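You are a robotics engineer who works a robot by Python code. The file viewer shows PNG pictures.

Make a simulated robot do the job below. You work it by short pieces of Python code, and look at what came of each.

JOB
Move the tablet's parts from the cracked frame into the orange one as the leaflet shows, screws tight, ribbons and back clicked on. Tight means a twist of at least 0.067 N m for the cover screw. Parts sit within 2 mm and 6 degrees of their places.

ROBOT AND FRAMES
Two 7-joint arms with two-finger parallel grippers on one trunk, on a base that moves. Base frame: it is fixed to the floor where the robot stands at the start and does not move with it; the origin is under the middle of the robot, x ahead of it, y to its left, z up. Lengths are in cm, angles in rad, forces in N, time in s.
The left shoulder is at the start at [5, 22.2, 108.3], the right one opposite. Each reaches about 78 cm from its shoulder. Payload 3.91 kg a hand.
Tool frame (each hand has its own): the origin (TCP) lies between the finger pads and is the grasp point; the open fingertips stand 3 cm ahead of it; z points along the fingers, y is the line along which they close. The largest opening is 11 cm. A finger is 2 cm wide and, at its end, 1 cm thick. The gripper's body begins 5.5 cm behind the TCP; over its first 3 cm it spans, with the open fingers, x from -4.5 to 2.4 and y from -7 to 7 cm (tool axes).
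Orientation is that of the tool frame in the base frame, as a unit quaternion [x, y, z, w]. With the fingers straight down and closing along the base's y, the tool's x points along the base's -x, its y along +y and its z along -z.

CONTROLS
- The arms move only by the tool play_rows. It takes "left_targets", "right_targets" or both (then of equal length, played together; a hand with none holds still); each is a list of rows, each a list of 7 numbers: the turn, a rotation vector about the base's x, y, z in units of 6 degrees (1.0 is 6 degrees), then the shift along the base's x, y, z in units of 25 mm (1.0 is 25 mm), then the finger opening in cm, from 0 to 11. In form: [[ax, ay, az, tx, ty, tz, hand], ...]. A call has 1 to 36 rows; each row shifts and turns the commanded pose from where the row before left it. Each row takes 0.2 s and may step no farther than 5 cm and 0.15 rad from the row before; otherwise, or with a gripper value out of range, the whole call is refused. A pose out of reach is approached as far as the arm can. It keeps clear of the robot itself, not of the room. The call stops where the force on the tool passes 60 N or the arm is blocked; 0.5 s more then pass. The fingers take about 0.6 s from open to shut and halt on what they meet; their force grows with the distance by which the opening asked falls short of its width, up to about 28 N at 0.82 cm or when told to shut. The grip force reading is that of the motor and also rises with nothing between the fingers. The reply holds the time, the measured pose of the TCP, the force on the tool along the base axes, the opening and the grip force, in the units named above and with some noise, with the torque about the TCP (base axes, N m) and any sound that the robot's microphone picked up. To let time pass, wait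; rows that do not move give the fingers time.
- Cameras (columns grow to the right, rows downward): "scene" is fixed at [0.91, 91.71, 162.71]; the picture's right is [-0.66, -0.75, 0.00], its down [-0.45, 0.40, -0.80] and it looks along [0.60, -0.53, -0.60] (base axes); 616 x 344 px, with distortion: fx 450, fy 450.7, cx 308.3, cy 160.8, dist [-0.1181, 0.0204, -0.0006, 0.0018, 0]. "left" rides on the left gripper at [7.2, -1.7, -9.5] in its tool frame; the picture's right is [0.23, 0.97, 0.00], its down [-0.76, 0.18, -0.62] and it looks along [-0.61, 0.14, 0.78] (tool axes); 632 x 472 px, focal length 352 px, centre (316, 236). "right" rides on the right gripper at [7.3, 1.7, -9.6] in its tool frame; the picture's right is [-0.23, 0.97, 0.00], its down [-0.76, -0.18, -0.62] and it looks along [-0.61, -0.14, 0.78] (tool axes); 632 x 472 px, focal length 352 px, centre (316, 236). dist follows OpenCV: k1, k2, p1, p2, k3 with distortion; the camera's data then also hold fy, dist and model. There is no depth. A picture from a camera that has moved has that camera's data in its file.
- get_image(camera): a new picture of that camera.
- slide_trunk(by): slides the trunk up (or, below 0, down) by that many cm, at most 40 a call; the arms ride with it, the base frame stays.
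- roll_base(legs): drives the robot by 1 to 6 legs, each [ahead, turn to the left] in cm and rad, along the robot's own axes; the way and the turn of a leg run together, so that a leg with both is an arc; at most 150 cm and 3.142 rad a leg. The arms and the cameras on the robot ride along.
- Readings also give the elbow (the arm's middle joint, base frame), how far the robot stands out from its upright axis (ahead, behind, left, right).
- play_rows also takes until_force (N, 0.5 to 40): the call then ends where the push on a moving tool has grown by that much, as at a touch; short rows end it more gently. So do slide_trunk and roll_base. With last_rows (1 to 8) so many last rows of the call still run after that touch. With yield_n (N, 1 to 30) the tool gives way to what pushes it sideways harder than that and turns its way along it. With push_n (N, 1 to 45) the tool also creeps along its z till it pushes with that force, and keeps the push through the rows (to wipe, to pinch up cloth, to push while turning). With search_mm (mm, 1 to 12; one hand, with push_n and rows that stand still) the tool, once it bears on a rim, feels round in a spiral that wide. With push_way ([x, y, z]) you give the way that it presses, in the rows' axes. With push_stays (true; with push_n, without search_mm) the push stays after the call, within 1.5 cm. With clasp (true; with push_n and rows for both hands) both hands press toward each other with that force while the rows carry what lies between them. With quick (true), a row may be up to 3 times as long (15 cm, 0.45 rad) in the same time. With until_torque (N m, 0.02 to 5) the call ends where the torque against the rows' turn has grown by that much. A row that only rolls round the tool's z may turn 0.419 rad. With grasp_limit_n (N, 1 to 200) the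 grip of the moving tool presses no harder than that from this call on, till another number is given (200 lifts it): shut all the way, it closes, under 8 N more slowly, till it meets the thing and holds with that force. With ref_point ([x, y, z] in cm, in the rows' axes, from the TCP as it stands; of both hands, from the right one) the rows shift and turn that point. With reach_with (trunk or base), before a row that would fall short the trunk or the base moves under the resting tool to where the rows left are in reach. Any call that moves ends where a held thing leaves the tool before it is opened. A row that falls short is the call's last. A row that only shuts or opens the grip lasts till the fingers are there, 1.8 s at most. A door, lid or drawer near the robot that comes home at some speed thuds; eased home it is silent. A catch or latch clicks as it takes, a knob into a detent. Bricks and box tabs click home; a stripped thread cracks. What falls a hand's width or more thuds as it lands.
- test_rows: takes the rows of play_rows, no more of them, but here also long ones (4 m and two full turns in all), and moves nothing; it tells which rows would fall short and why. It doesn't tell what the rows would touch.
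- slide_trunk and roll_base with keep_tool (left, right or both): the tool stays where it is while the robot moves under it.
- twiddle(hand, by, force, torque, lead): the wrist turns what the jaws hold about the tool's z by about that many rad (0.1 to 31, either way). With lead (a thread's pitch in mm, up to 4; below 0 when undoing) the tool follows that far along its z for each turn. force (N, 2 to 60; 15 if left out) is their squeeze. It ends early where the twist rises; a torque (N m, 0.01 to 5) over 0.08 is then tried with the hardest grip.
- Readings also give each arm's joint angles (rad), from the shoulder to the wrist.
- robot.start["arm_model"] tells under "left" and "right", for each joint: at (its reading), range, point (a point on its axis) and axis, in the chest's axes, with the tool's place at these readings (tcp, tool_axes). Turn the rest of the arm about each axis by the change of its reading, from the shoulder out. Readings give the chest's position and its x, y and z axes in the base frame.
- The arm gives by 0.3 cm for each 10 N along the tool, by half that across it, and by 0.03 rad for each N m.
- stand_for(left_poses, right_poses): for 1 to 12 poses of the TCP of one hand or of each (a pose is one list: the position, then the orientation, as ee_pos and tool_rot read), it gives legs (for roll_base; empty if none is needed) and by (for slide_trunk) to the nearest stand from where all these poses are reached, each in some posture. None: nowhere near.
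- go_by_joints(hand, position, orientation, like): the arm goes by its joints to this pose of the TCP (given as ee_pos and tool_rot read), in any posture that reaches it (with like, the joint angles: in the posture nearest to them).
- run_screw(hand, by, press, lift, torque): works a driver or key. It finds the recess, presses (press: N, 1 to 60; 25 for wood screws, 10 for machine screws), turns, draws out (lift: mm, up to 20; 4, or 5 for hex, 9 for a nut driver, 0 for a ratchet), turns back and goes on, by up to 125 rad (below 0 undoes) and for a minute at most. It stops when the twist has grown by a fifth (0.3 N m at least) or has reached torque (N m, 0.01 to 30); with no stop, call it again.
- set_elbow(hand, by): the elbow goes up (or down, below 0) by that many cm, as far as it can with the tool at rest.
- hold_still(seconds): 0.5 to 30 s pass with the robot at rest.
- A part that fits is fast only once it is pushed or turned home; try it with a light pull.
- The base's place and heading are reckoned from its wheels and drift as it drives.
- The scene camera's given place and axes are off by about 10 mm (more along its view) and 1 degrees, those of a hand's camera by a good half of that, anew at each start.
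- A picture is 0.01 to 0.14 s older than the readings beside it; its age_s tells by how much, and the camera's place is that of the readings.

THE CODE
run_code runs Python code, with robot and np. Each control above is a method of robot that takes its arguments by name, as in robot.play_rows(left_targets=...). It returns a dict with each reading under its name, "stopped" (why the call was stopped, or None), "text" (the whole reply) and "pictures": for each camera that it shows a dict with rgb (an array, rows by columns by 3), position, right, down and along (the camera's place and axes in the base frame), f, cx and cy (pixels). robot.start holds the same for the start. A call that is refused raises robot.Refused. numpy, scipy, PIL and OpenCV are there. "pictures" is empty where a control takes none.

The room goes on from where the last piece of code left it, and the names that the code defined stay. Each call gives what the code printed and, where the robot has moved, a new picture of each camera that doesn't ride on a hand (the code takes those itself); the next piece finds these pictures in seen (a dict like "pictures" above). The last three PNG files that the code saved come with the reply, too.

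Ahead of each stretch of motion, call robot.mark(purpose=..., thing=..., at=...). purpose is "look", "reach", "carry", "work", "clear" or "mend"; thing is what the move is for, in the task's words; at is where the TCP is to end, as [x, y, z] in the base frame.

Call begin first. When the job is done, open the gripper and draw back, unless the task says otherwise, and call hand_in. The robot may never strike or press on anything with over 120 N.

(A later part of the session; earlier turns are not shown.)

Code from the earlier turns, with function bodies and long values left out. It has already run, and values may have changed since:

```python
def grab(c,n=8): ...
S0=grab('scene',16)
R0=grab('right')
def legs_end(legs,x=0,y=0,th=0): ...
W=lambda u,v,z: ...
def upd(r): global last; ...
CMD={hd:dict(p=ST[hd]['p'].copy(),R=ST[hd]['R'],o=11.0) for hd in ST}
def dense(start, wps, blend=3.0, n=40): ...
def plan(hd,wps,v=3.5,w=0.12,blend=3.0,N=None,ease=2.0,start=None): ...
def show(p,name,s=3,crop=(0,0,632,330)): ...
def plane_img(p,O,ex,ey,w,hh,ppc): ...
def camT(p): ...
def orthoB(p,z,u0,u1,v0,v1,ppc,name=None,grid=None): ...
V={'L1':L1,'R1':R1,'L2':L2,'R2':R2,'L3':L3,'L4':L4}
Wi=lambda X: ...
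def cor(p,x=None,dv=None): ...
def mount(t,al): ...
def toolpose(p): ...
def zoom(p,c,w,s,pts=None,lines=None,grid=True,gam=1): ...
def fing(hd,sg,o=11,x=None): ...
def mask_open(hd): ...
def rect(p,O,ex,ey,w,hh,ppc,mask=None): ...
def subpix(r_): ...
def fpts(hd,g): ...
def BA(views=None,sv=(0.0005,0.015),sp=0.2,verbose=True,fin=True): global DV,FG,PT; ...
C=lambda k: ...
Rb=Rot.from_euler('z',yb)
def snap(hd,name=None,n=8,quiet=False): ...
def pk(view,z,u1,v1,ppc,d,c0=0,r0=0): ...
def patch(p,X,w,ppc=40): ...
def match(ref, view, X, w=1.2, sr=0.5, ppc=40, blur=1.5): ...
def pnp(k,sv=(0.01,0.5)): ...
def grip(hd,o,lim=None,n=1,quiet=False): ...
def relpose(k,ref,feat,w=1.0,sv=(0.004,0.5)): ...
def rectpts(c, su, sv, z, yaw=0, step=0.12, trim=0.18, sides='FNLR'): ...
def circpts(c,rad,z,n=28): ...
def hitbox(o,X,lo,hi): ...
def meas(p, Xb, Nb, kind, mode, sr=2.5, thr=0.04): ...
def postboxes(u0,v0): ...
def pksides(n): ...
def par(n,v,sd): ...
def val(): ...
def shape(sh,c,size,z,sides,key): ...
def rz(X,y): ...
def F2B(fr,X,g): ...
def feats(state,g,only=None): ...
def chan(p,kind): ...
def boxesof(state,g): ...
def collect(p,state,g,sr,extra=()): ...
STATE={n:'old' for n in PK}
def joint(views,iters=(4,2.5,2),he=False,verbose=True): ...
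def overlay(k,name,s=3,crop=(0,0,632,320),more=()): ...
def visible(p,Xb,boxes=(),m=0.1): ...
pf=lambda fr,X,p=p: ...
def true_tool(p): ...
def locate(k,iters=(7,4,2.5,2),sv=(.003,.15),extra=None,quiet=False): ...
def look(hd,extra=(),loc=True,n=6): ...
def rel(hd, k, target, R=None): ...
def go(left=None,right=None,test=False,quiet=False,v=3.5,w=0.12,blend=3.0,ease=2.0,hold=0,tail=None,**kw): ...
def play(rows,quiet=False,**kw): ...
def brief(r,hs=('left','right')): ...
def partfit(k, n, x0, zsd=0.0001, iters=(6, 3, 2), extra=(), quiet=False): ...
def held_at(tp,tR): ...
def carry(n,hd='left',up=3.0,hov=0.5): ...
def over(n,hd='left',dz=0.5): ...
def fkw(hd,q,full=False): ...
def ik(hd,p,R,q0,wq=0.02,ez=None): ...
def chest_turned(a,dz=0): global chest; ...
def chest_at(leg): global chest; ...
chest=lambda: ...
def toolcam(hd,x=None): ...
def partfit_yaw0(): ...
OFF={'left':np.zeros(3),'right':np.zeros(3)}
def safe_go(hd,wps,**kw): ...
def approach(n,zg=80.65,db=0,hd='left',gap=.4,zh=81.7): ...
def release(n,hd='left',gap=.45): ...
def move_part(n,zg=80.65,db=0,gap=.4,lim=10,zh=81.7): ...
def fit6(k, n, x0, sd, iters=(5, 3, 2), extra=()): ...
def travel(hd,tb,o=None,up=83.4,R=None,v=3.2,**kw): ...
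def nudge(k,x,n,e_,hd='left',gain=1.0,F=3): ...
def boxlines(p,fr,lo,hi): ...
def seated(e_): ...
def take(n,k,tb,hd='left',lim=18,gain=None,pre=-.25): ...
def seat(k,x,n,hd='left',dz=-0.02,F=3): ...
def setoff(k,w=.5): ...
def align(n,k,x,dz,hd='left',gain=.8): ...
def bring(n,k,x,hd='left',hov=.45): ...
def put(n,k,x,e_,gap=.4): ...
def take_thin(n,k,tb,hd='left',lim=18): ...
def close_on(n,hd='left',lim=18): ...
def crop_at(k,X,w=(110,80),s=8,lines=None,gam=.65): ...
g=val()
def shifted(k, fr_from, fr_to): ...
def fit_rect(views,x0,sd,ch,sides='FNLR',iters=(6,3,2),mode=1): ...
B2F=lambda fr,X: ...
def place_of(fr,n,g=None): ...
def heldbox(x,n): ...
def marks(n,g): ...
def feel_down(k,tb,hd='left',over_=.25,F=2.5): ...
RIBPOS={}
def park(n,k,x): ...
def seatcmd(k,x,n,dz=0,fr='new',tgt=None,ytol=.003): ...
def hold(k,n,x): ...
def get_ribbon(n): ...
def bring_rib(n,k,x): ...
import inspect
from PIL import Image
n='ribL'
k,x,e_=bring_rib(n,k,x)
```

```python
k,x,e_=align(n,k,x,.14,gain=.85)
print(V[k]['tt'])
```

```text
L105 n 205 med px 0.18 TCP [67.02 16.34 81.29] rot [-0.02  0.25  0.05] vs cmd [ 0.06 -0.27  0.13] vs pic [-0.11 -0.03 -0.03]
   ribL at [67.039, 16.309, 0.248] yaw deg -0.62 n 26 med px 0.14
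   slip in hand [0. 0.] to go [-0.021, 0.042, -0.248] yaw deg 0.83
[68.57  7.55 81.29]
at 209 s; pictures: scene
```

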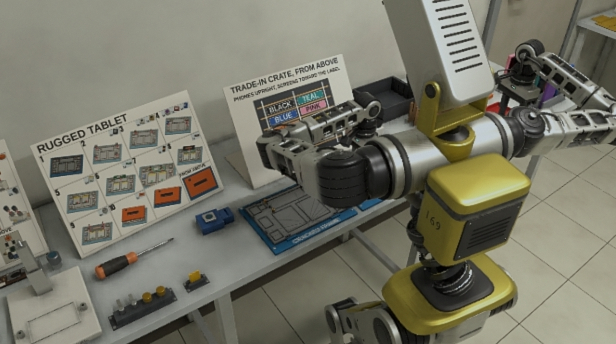

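```python
d=Rb.apply([e_[0]*.6,e_[1]*.6,0]);o=2.85
robot.mark(purpose='work',thing='ribbon',at=(CMD['left']['p']+[d[0],d[1],-.4]).tolist())
r=play({'left':[[0,0,0,d[0]/2.5,d[1]/2.5,-.08/2.5,o]]+[[0,0,0,0,0,-.07/2.5,o]]*9},until_force=10)
print(r['text'])
k,x,e_=over(n,'left',0)
```

```text
left read [66.87 16.6  80.97] F [ 0.2 -1.3  8.1] T [-0.06, -0.03, 0.03] open 3.34 gf 14.1 t 210.9
   ['heard: snap']
clock: 210.9
left_ee_pos: [68.45, 7.83, 80.97]
left_tool_rot: [0.75, 0.661, 0.0, -0.001]
left_wrist_force: [0.0, -1.3, 8.1]
left_torque: [-0.06, -0.03, 0.03]
left_opening: 3.34
left_grasp_force: 14.1
left_joint angles: [1.187, 0.185, -1.405, 1.656, 1.203, -1.689, 0.052]
left_elbow: [71.97, 36.39, 97.43]
right_ee_pos: [43.38, -28.48, 95.92]
right_tool_rot: [0.819, 0.574, 0.0, 0.001]
right_wrist_force: [0.2, -0.4, 0.3]
right_torque: [0.03, 0.0, 0.0]
right_opening: 5.44
right_grasp_force: 12.2
right_joint angles: [1.888, 1.812, -1.581, 2.124, -1.477, 1.866, -1.229]
right_elbow: [15.75, -26.42, 106.44]
left joints allow a turn about the tool's z of: [3.142, -3.142]
trunk travel left (down, up): [-32.4, 15.9]
robot x, y, heading: [33.04, 22.5, -0.332]
stands out: [44.7, 29.3, 31.2, 57.2]
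chest position: [32.7, 22.52, 107.92]
chest axes: [[0.9456, -0.3253, 0.0004], [0.3253, 0.9456, 0.0001], [-0.0004, 0.0001, 1.0]]
heard: snap
L106 n 204 med px 0.18 TCP [67.03 16.32 80.86] rot [-0.23  0.26  0.09] vs cmd [ 0.08 -0.32  0.41] vs pic [0.07 0.03 0.01]
   ribL at [67.053, 16.256, -0.182] yaw deg 0.38 n 26 med px 0.13
   slip in hand [ 0.01 -0.01] to go [-0.035, 0.095, 0.182] yaw deg -0.17
at 211 s; pictures: scene
```

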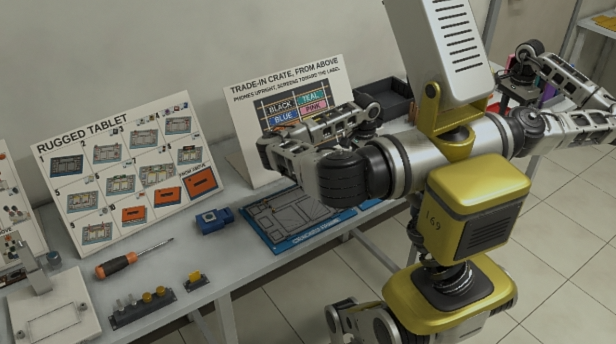

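```python
robot.mark(purpose='clear',thing='ribbon',at=(CMD['left']['p']+[0,0,3]).tolist())
play({'left':[[0,0,0,0,0,.35/2.5,3.9]]})
STATE['ribL']='new'
k=look('left');t=place_of('new','ribL');x=partfit(k,'ribL',np.r_[t[:2],0,val()['newY']]);print('PLACED off by',(x[:2]-t[:2]).round(3),x[2],np.degrees(x[3]-val()['newY']).round(2))
import os
print(list(V.keys()))
print(sorted(os.listdir('.'))[:300])
overlay(k,'c104a.png',2)
```

```text
left read [67.02 16.64 80.91] F [-0.6 -0.1  0.5] T [-0.02, 0.01, 0.01] open 3.91 gf 0.0 t 211.6
L107 n 205 med px 0.18 TCP [66.99 16.44 80.85] rot [0.34 0.26 0.09] vs cmd [ 0.04 -0.2   0.05] vs pic [ 0.05 -0.01 -0.05]
   ribL at [67.029, 16.35, 0.0] yaw deg 0.24 n 26 med px 0.04
PLACED off by [ 0.01 -0.  ] 1.9697314366065385e-09 0.03
['L1', 'R1', 'L2', 'R2', 'L3', 'L4', 'L5', 'R5', 'R6', 'R7', 'R8', 'L6', 'R9', 'L11', 'L12', 'L13', 'L14', 'L15', 'L16', 'L17', 'L18', 'L19', 'L20', 'L21', 'L22', 'L23', 'L24', 'L25', 'L26', 'L27', 'L28', 'L29', 'L30', 'L31', 'L32', 'L33', 'L34', 'L35', 'L36', 'L37', 'L38', 'L39', 'L40', 'L41', 'L42', 'L43', 'L44', 'L45', 'L46', 'L47', 'L48', 'L49', 'L50', 'L51', 'L52', 'L53', 'L54', 'L55', 'L56', 'L57', 'L58', 'L59', 'L60', 'L61', 'L62', 'L63', 'L64', 'L65', 'L66', 'L67', 'L68', 'L69', 'L70', 'L71', 'L72', 'L73', 'L74', 'L75', 'L76', 'L77', 'L78', 'L79', 'L80', 'L81', 'L82', 'L83', 'L84', 'L85', 'L86', 'L87', 'L88', 'L89', 'L90', 'L91', 'L92', 'L93', 'L94', 'L95', 'L96', 'L97', 'L98', 'L99', 'L100', 'L101', 'L102', 'L103', 'L104', 'L105', 'L106', 'L107']
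['.link', '.mark', '.new', '.shown', 'L29.png', 'L38.png', 'L40.png', 'L42.png', 'L44.png', 'L48.png', 'L52.png', 'L57.png', 'L62.png', 'L64.png', 'L67.png', 'L70.png', 'L73.png', 'L74.png', 'L75.png', 'L79.png', 'L81.png', 'L82.png', 'L84.png', 'L89.png', 'L92.png', 'L93.png', 'L95.png', 'L98.png', 'a.png', 'b.png', 'b1.png', 'blue.png', 'board.png', 'c.png', 'c100a.png', 'c101a.png', 'c102a.png', 'c103a.png', 'chk_L35.png', 'clip.png', 'drop.png', 'drop2.png', 'f1.png', 'g1.png', 'l24.png', 'left.png', 'now.json', 'o23.png', 'o24.png', 'pics', 'printed.txt', 'rib1.png', 'rib2.png', 'right.png', 'sc.png', 'scene.png']
at 212 s; pictures: scene, c104a.png
```

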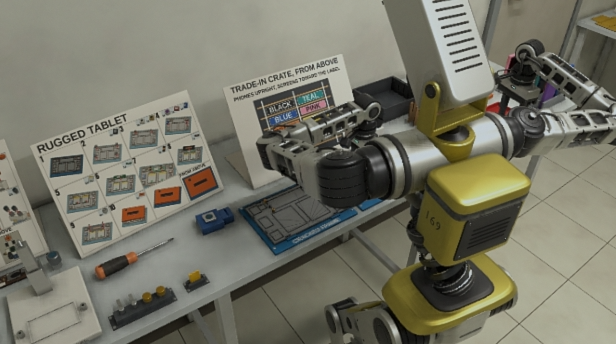

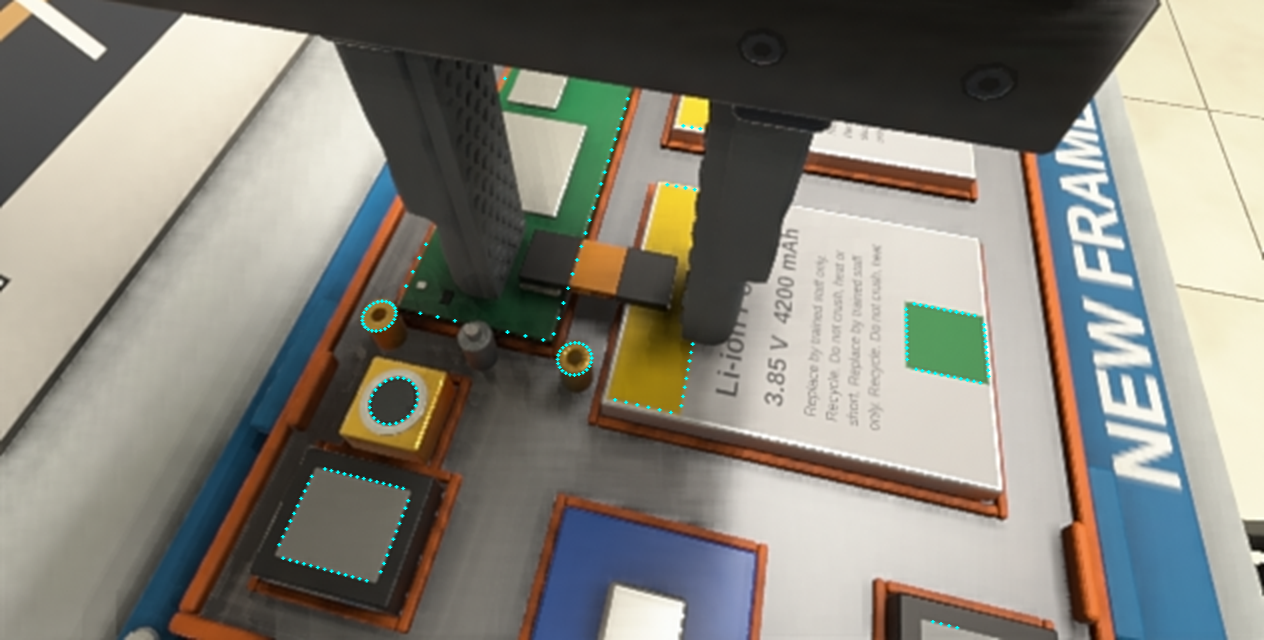

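```python
def big(k,name,s=2,rot=180):
    Image.fromarray(V[k]['rgb']).resize((632*s,472*s),Image.LANCZOS).rotate(rot).save(name)
big('L1','c105a.png');big('L4','c105b.png')
ims=[robot.get_image(camera='scene')['pictures']['scene'] for i in range(10)]
S=dict(ims[0]);S['rgb']=np.mean([i['rgb'].astype(float) for i in ims],0).round().astype(np.uint8)
Image.fromarray(S['rgb'][80:330,30:290]).resize((1300,1250),Image.LANCZOS).save('c105c.png')
```

```text
at 212 s; pictures: c105a.png, c105b.png, c105c.png
```

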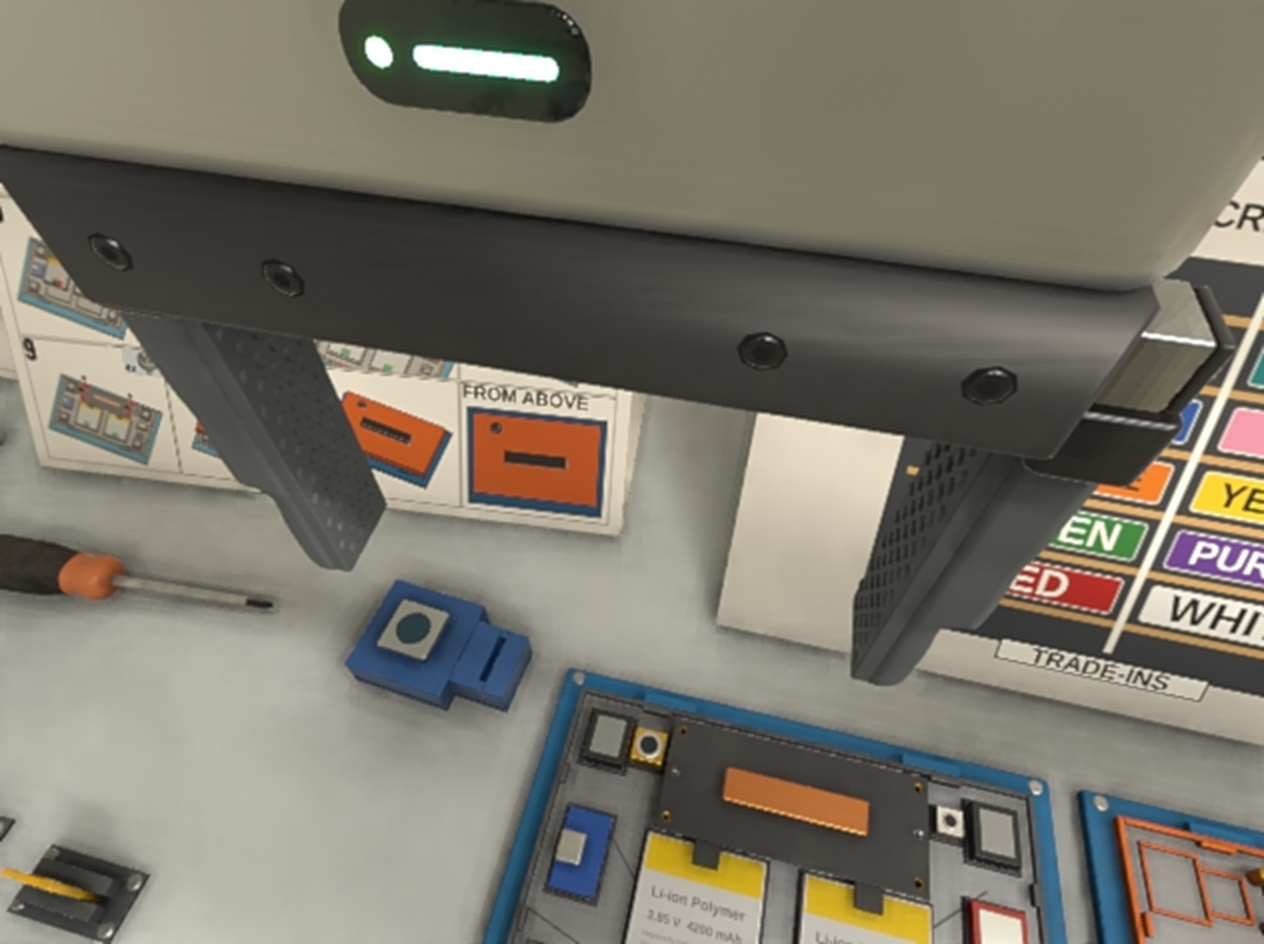

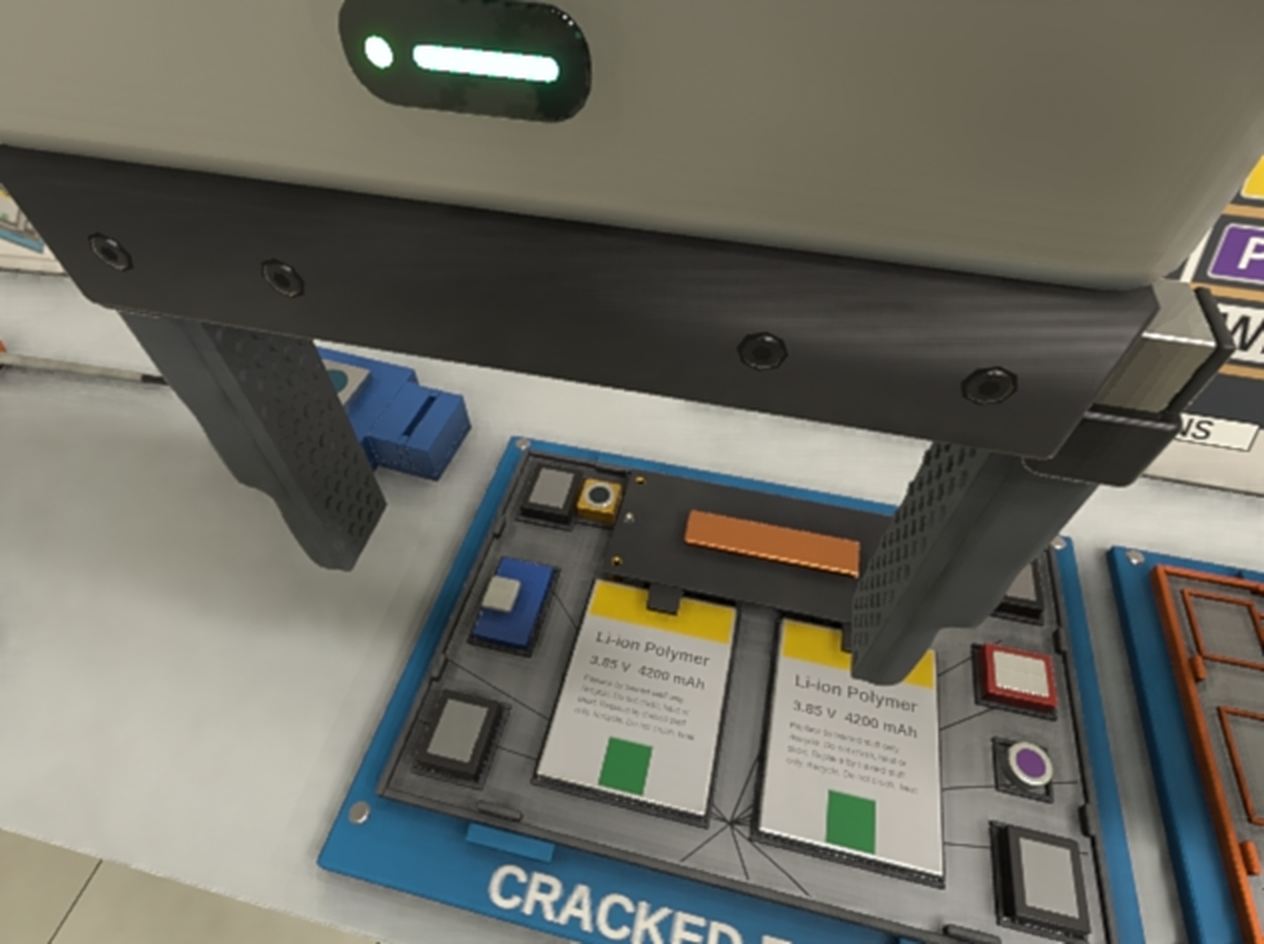

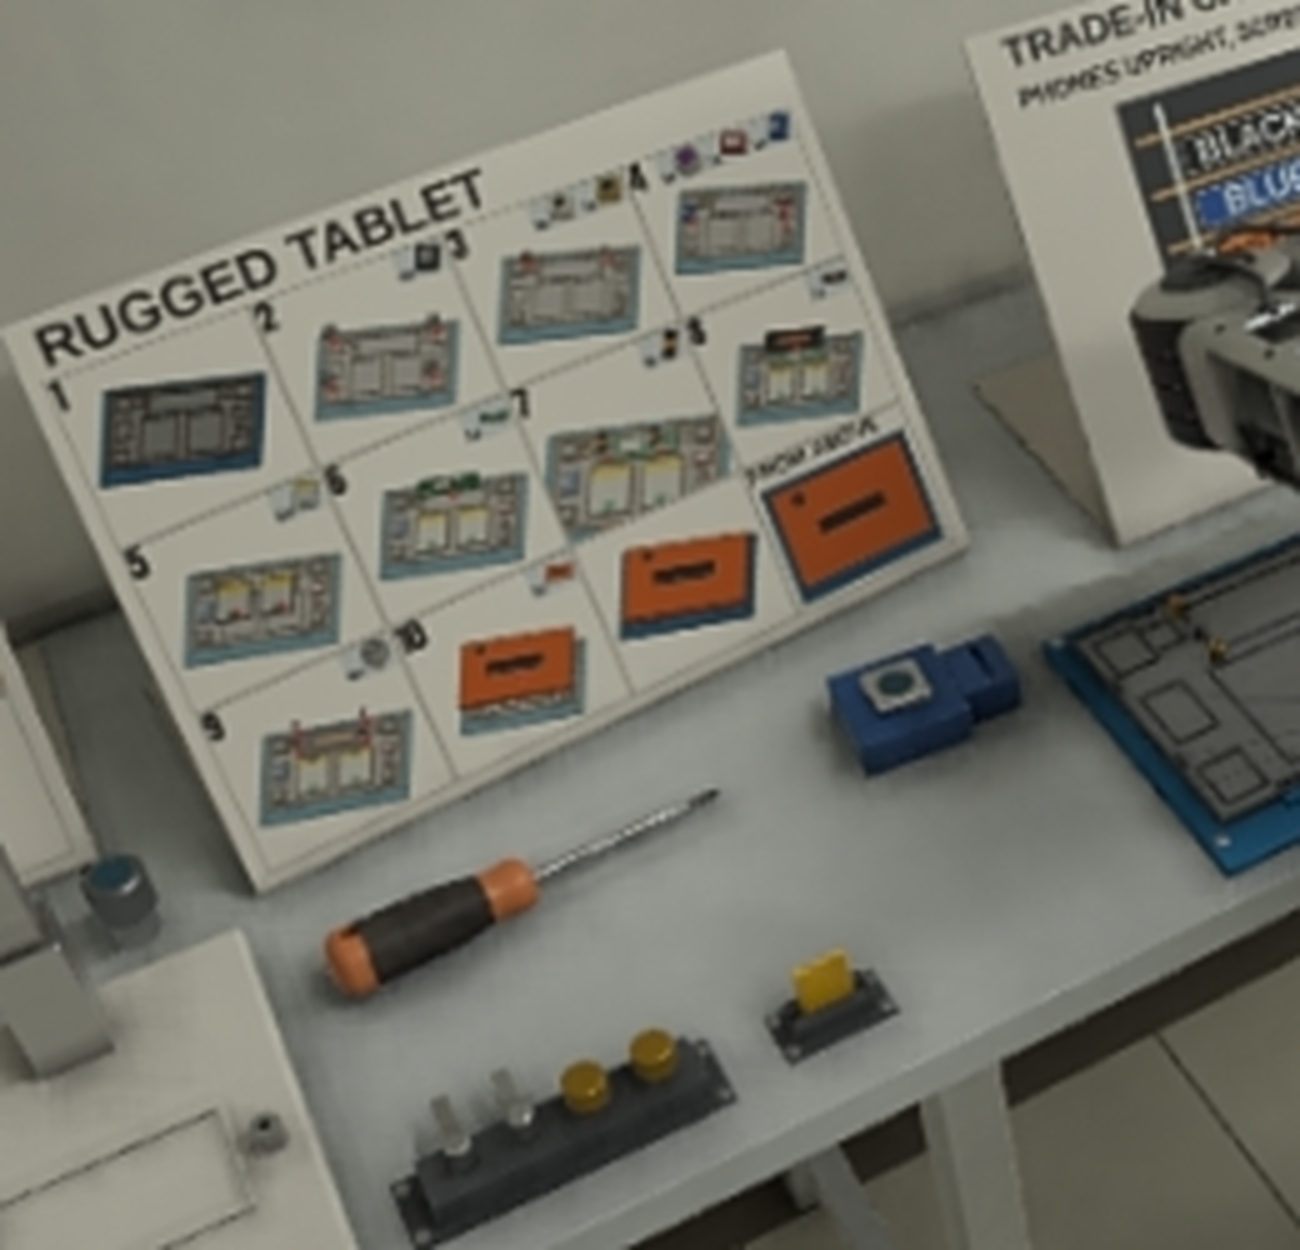

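```python
pr=grab('right',6)
Image.fromarray(pr['rgb']).resize((1264,944),Image.LANCZOS).rotate(180).save('c106a.png')
big('R1','c106b.png');big('R2','c106c.png')
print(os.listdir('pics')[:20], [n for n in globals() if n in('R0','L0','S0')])
```

```text
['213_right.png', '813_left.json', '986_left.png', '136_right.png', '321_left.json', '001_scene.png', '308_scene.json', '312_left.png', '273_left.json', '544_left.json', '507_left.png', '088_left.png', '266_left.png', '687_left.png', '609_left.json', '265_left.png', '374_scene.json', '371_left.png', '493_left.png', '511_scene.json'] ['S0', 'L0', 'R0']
at 212 s; pictures: c106a.png, c106b.png, c106c.png
```

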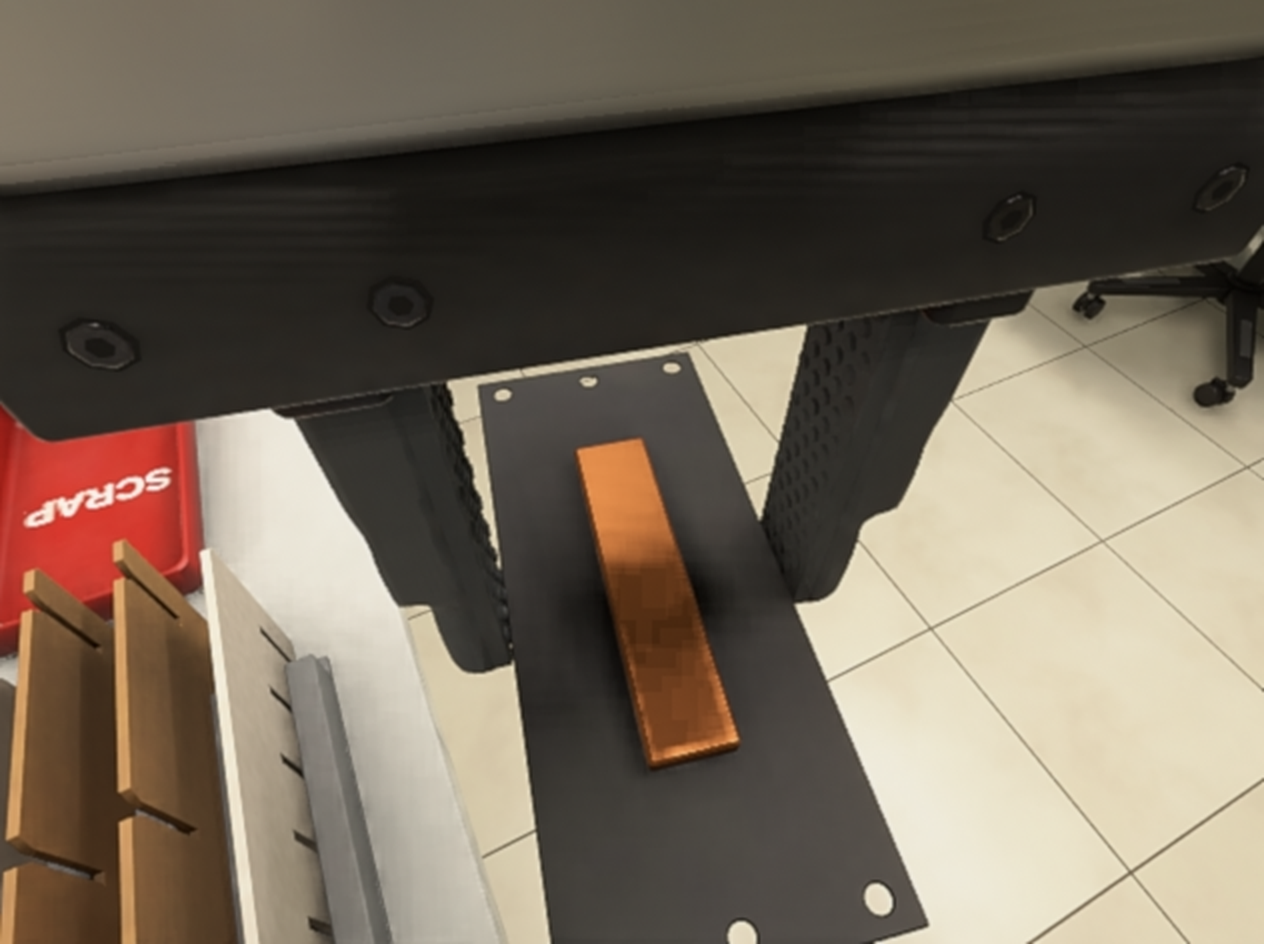

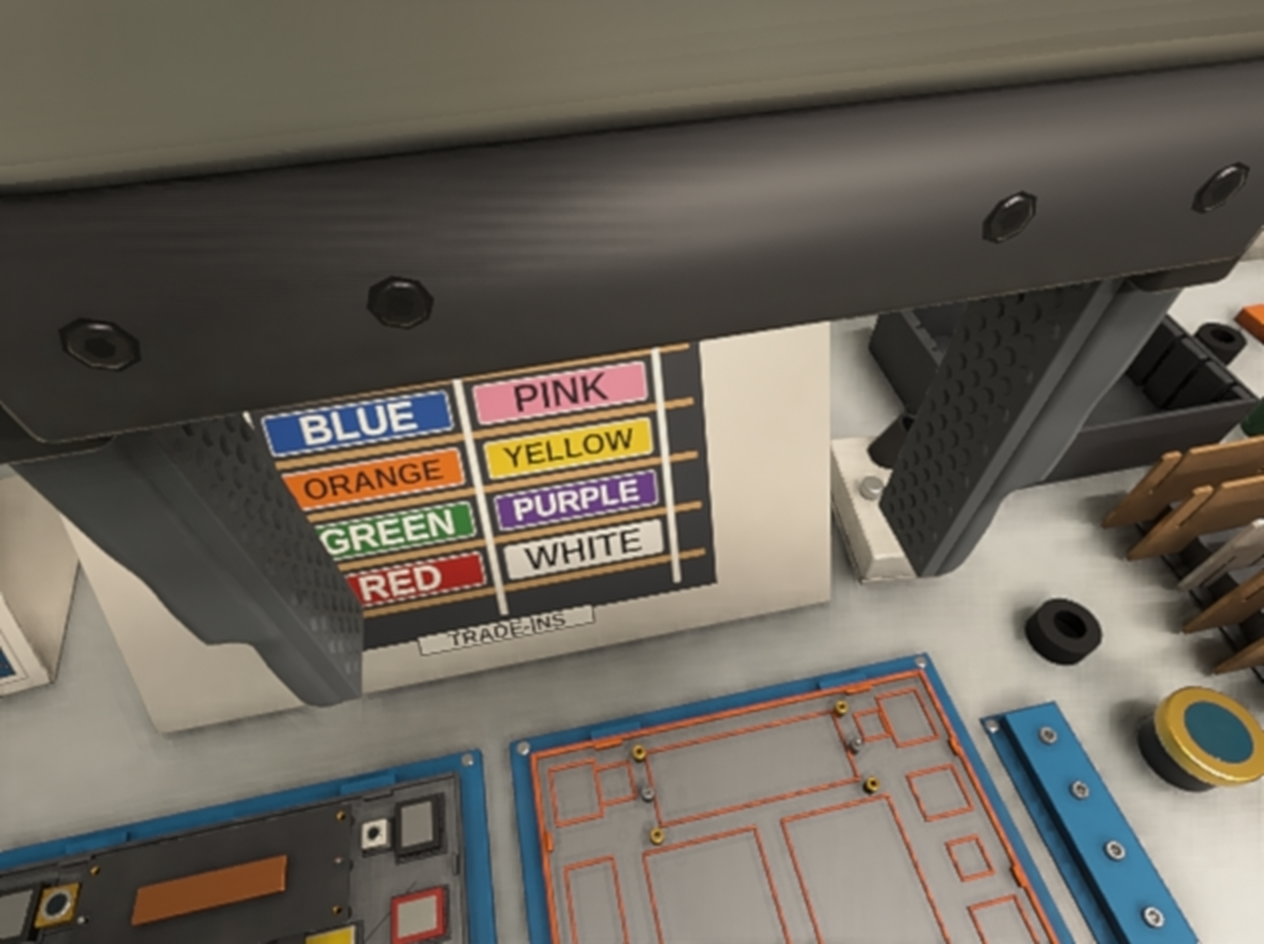

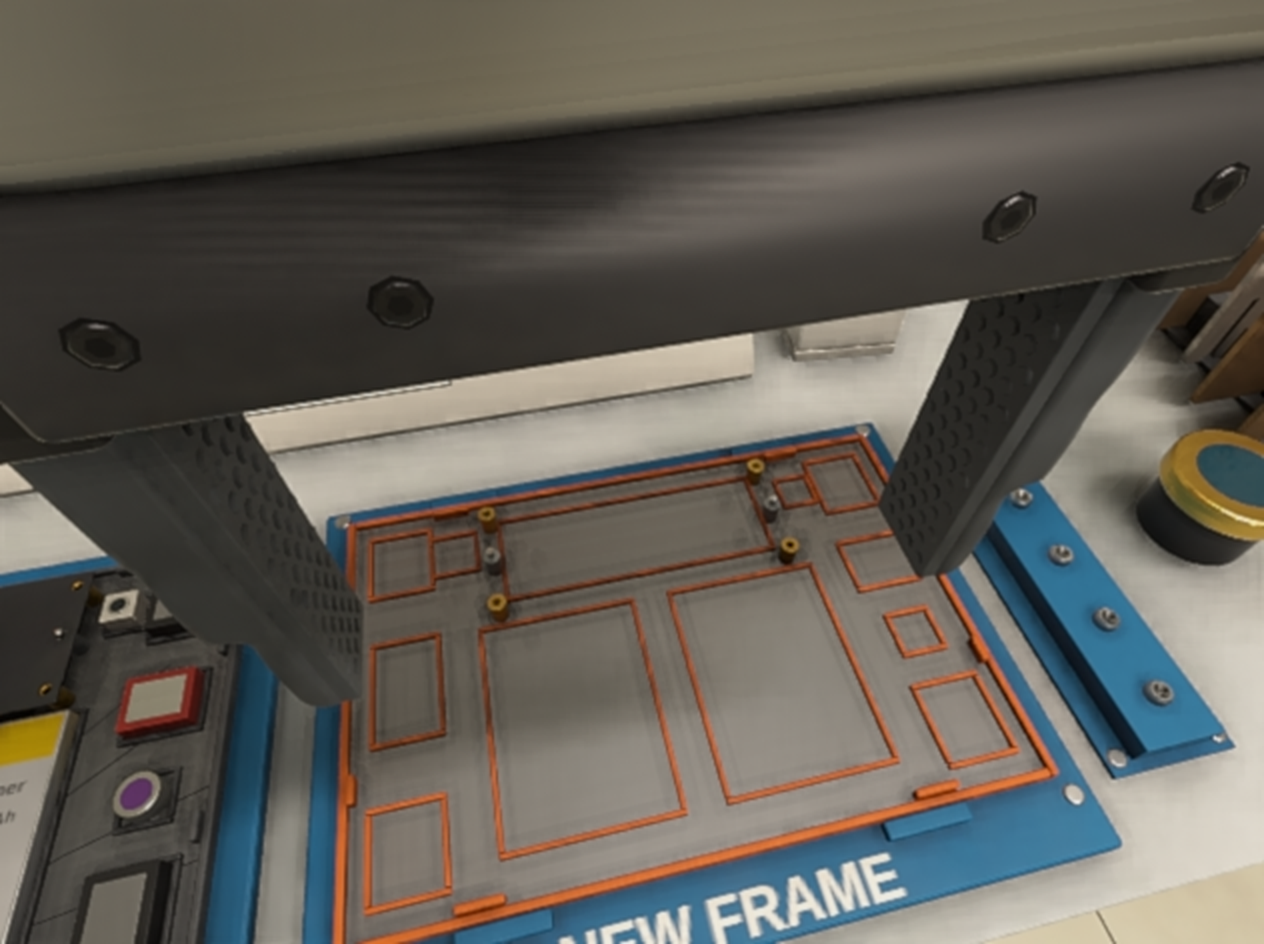

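```python
Image.fromarray(R0['rgb']).resize((1264,944),Image.LANCZOS).rotate(180).save('c107a.png')
Image.fromarray(S0['rgb'][20:220,300:616]).resize((1580,1000),Image.LANCZOS).save('c107b.png')
Image.fromarray(S['rgb'][20:220,300:616]).resize((1580,1000),Image.LANCZOS).save('c107c.png')
```

```text
at 212 s; pictures: c107a.png, c107b.png, c107c.png
```

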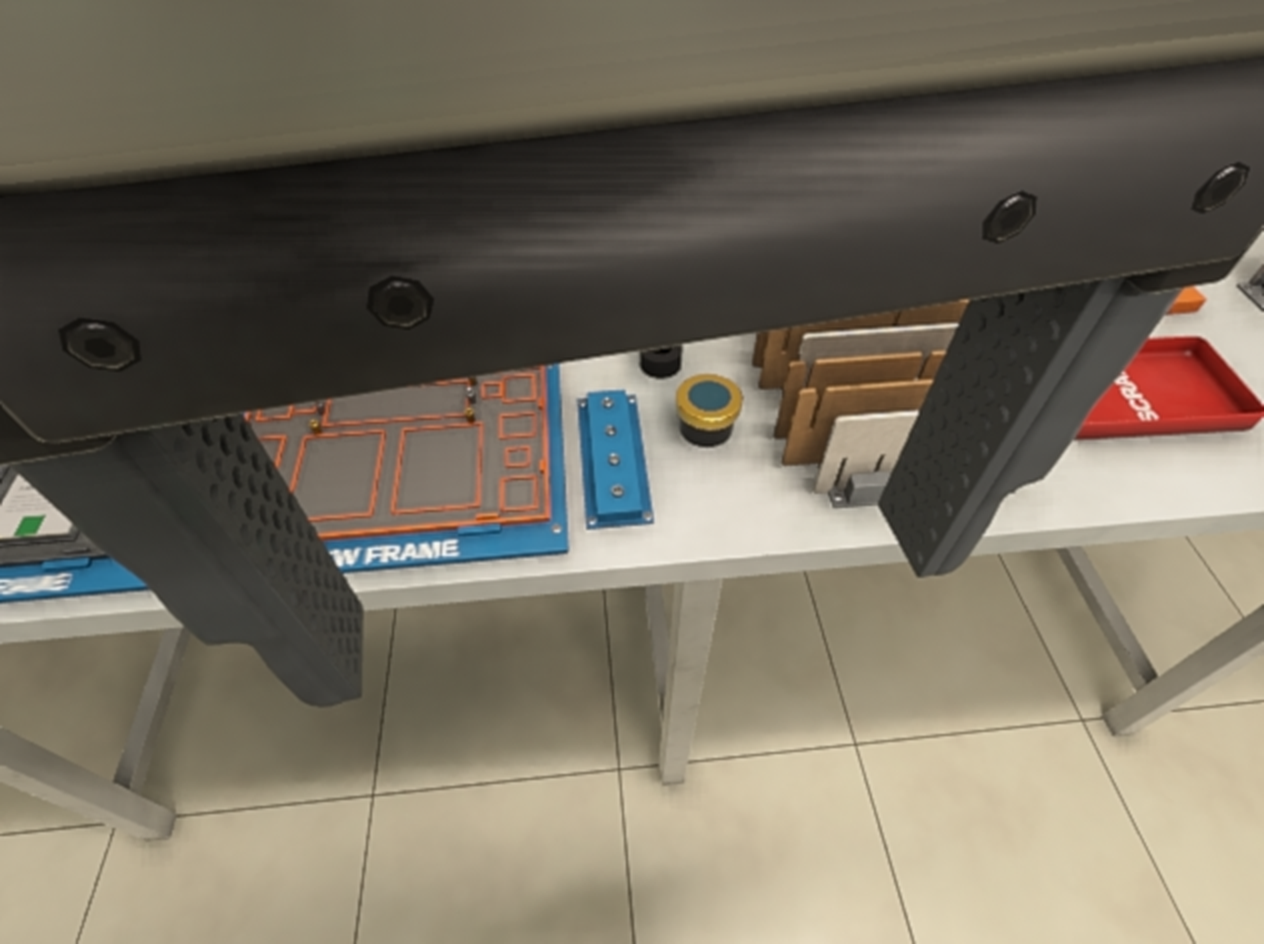

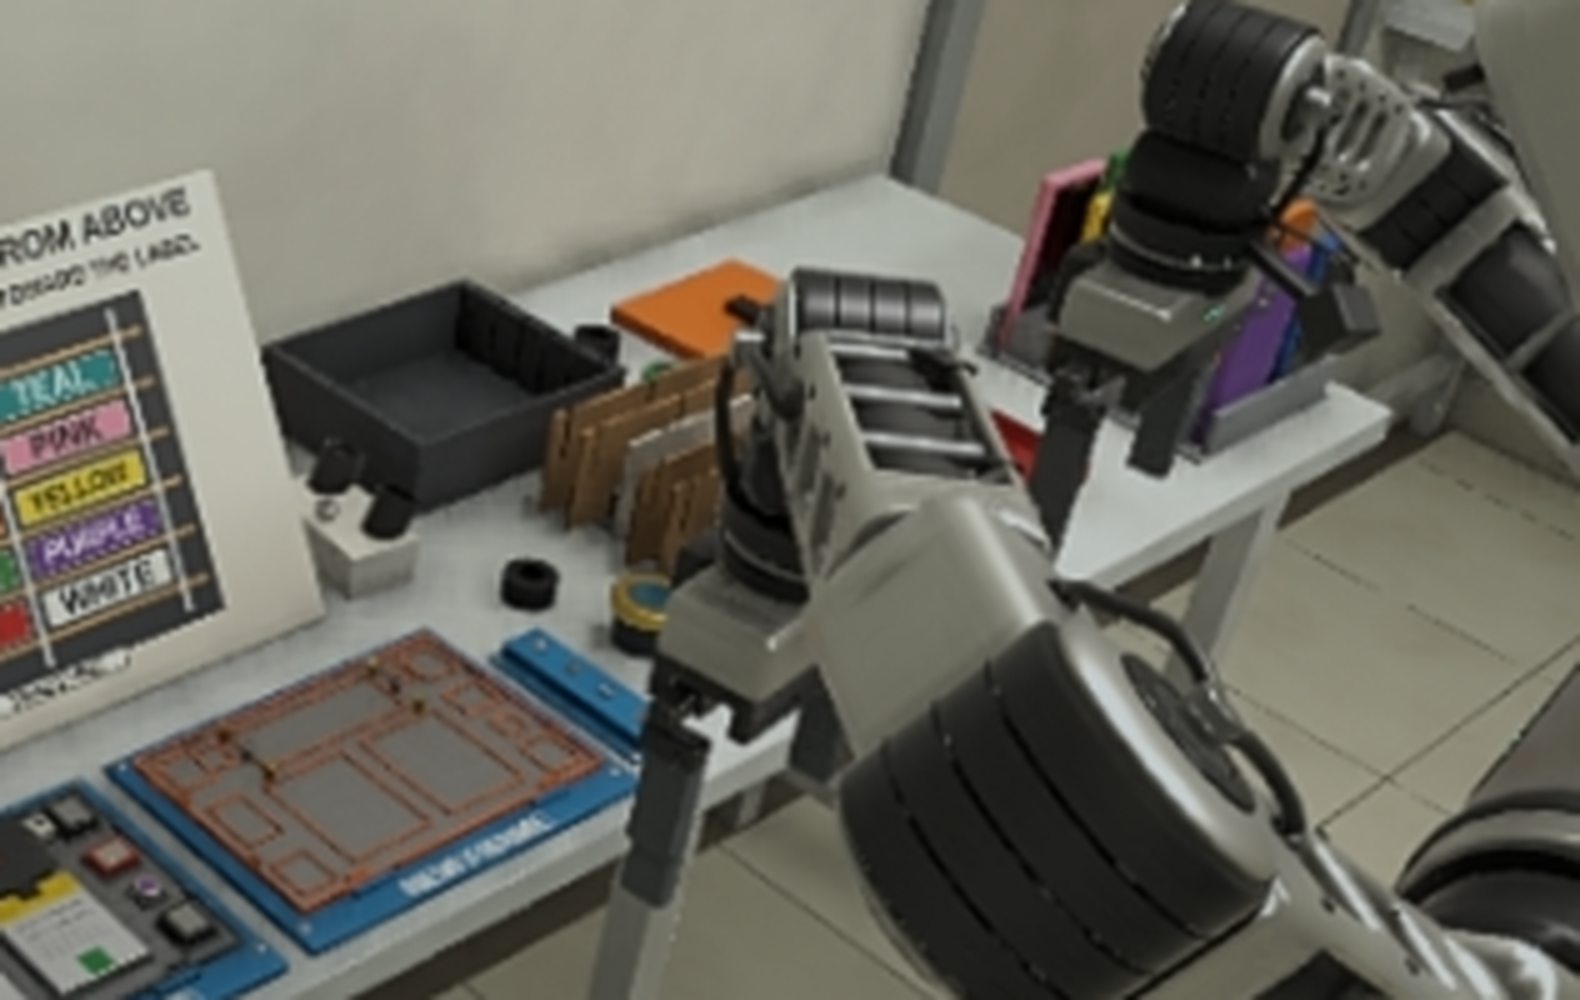

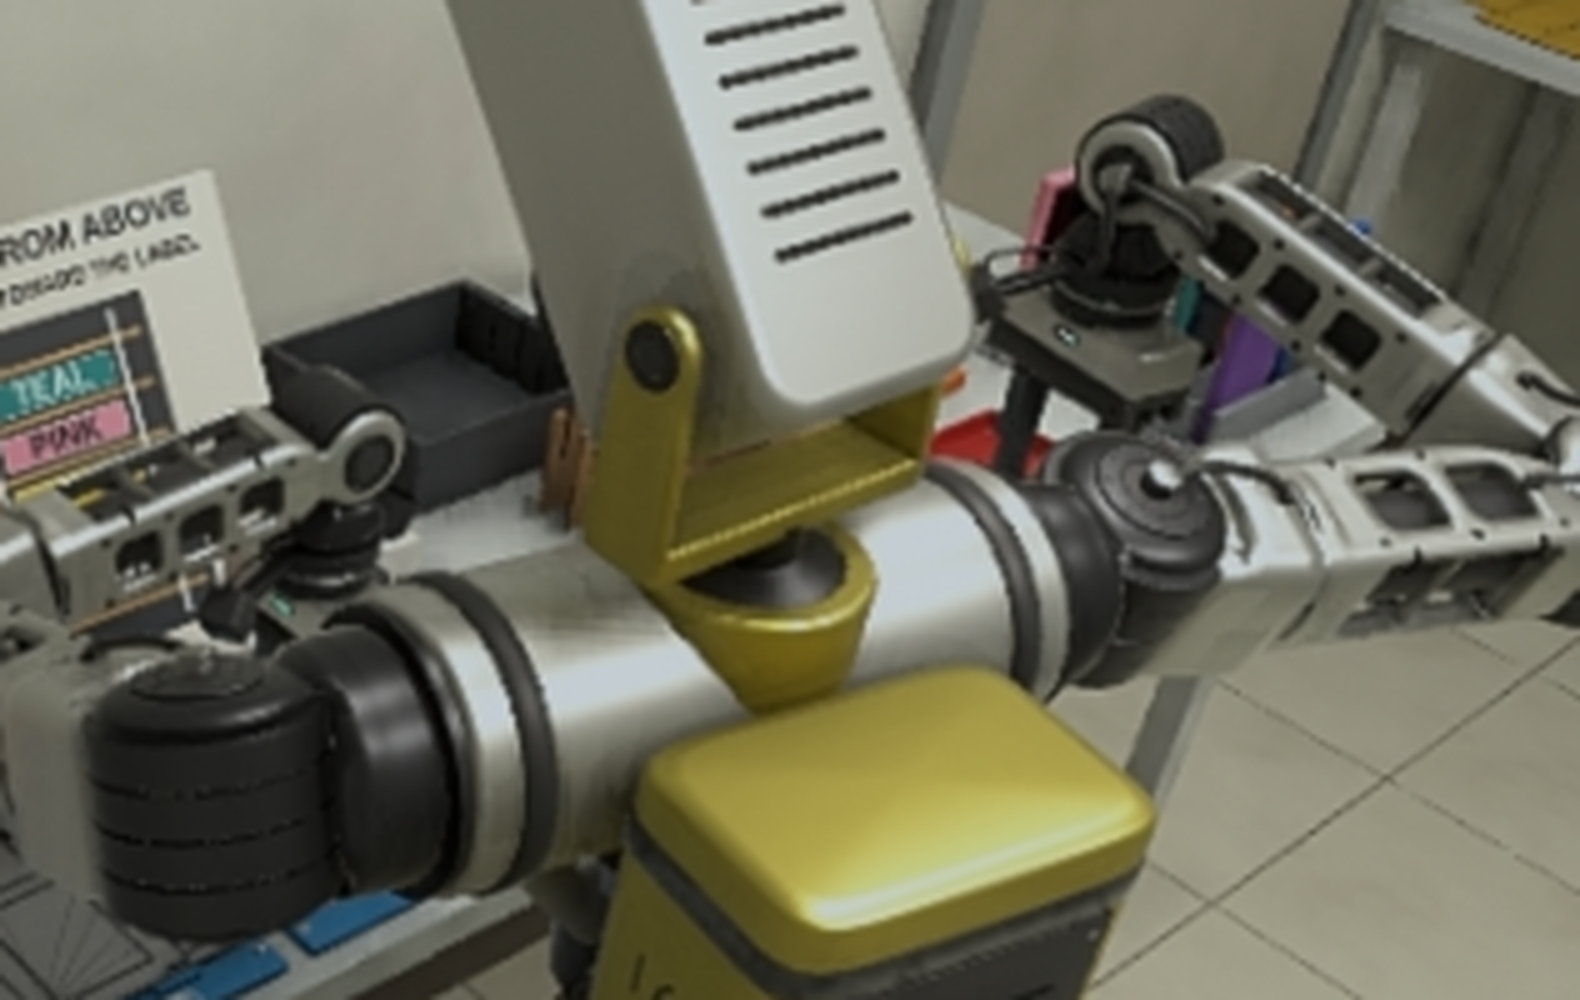

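```python
print(val())
k=look('right',loc=False);print(k)
ims=[]
for kk in ['R7','R8','R9',k]:
    ims.append(np.array(Image.fromarray(V[kk]['rgb']).crop((140,0,420,320)).resize((560,640),Image.LANCZOS).rotate(180)))
Image.fromarray(np.vstack([np.hstack(ims[:2]),np.hstack(ims[2:])])).save('c108a.png')
```

```text
{'newU': 64.68178027639787, 'newV': 12.542070544394953, 'newY': 0.0036774684145624023, 'oldU': 64.57380382388993, 'oldV': 40.53176861918323, 'oldY': 0.0041715296390832475, 'zr': 77.31166823562114, 'zro': -0.09240589000879854, 'rvA': 8.58361456920925, 'rvA2': -8.594063861588593, 'rvB': 12.400688248252205, 'rvZ': 76.91930802774358, 'rvR': 0.3388929923624483, 'poA1': 2.306272606392884, 'poA2': 6.599419465505755, 'poB': 6.000845161449013, 'poZ': 78.26708162086953, 'poR': 0.34675639778281153, 'spU': 1.9144524446247435, 'spV': 1.510058793176656, 'spZ': 78.13132401567364, 'blU': 3.6291361249933383, 'blV': 2.219826937525692, 'blZ': 77.702300901793, 'goR': 0.4601131012214407, 'goZ': 78.27579408688682, 'whR': 0.2761206371829899, 'whZ': 78.18628120574553, 'reU': 1.427121867248802, 'reV': 1.821158573012869, 'reZ': 78.03004560632591, 'moR': 0.4625319209199894, 'moZ': 78.03418829537144, 'baZ': 77.93254802792362, 'bgA': -2.9536852060809777, 'bgV': 1.5396711176472186, 'bgU': 1.6350715468109849, 'byA': 3.0432510821981973, 'byU': 1.5034442086431095, 'byV': 5.550620003204902, 'boU': 3.599635998134809, 'boV': 11.000326258397454, 'boZ': 77.72207298249046, 'sNL_a': 3.2838232316190017e-07, 'sNL_b': 6.482123991526337e-07, 'sNL_y': 2.0151051541438625e-07, 'sFL_a': 1.3617564424111388e-07, 'sFL_b': -3.2557358737592896e-07, 'sFL_y': 1.5059920755435137e-07, 'sNR_a': -7.512741423515371e-08, 'sNR_b': 1.087816206125894e-06, 'sNR_y': 6.967712614976279e-07, 'sFR_a': -4.0540659319721786e-07, 'sFR_b':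 -1.0946771069019353e-06, 'sFR_y': 5.729796271048511e-07, 'blue_a': -1.001640565842612e-06, 'blue_b': -2.4835936864502476e-06, 'blue_y': -1.3771671097279272e-07, 'gold_a': 2.191698138962568e-07, 'gold_b': 1.5557960397996138e-07, 'gold_y': 3.0158572833017204e-12, 'white_a': -2.8048559657953365e-07, 'white_b': 7.776131361663033e-07, 'white_y': -5.8085393794844875e-11, 'red_a': -3.118211965349133e-06, 'red_b': 2.0523317136313317e-07, 'red_y': 5.401985823065845e-07, 'mot_a': -5.832146963583691e-07, 'mot_b': 9.981893204705408e-07, 'mot_y': -1.7674698398084537e-10, 'batL_a': -2.1251489087025956e-07, 'batL_b': 1.6385781306045925e-07, 'batL_y': 2.3973028601096756e-06, 'batR_a': 2.0990603901587658e-07, 'batR_b': 3.7579361229917503e-07, 'batR_y': -2.437376068789297e-07, 'board_a': 3.3383166840042644e-07, 'board_b': -3.745608319240456e-07, 'board_y': 3.2361214055647714e-06}
R108
at 212 s; pictures: c108a.png
```

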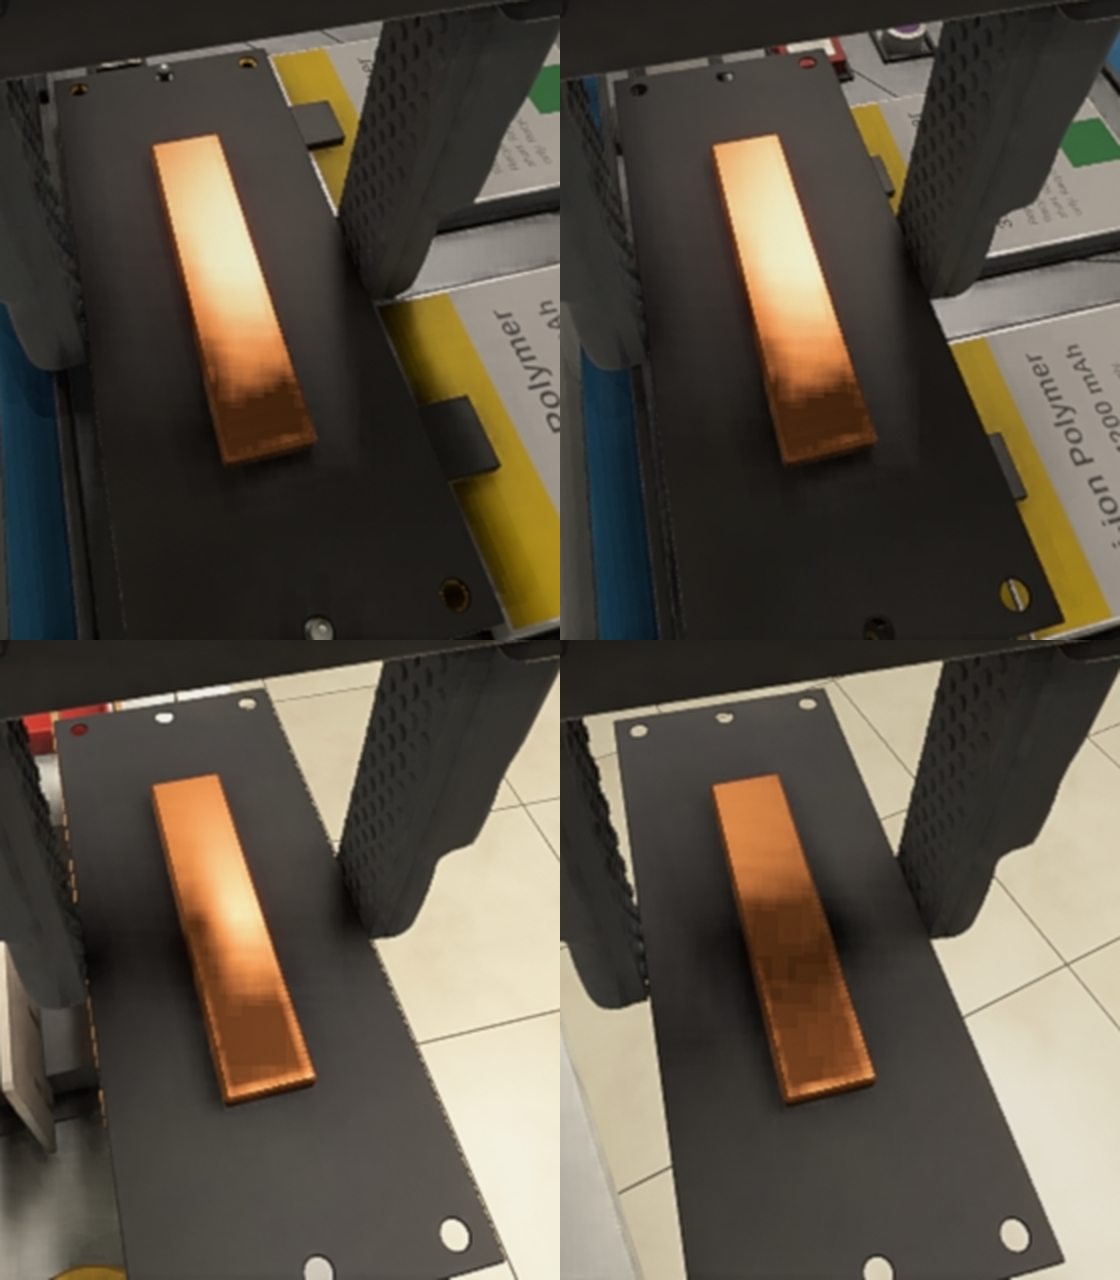

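```python
print(V['R7'].keys(), V['R7'].get('state'))
for kk in ['R5','R6','R7']:
    if 'state' in V[kk]: locate(kk)
overlay('R7','c109a.png',2)
g=val()
tt7,R7=Wi(V['R7']['tt']),V['R7']['tRR']
print('R7 rel old frame',B2F('old',tt7[None],g) if True else '')
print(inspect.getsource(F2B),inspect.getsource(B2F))
```

```text
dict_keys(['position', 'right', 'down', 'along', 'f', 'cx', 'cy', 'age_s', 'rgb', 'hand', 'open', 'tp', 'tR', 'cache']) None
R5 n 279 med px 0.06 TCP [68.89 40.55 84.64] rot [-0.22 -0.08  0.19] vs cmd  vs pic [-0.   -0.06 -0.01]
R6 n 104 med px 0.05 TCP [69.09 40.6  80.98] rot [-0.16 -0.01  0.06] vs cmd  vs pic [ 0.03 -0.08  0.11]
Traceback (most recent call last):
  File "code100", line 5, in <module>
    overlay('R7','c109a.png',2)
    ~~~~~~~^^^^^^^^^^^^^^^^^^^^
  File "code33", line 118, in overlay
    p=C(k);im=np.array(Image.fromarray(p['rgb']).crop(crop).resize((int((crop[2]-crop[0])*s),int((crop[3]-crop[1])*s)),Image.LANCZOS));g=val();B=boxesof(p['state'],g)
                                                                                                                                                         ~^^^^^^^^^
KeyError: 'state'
at 212 s; pictures: none, as the robot has not moved
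```

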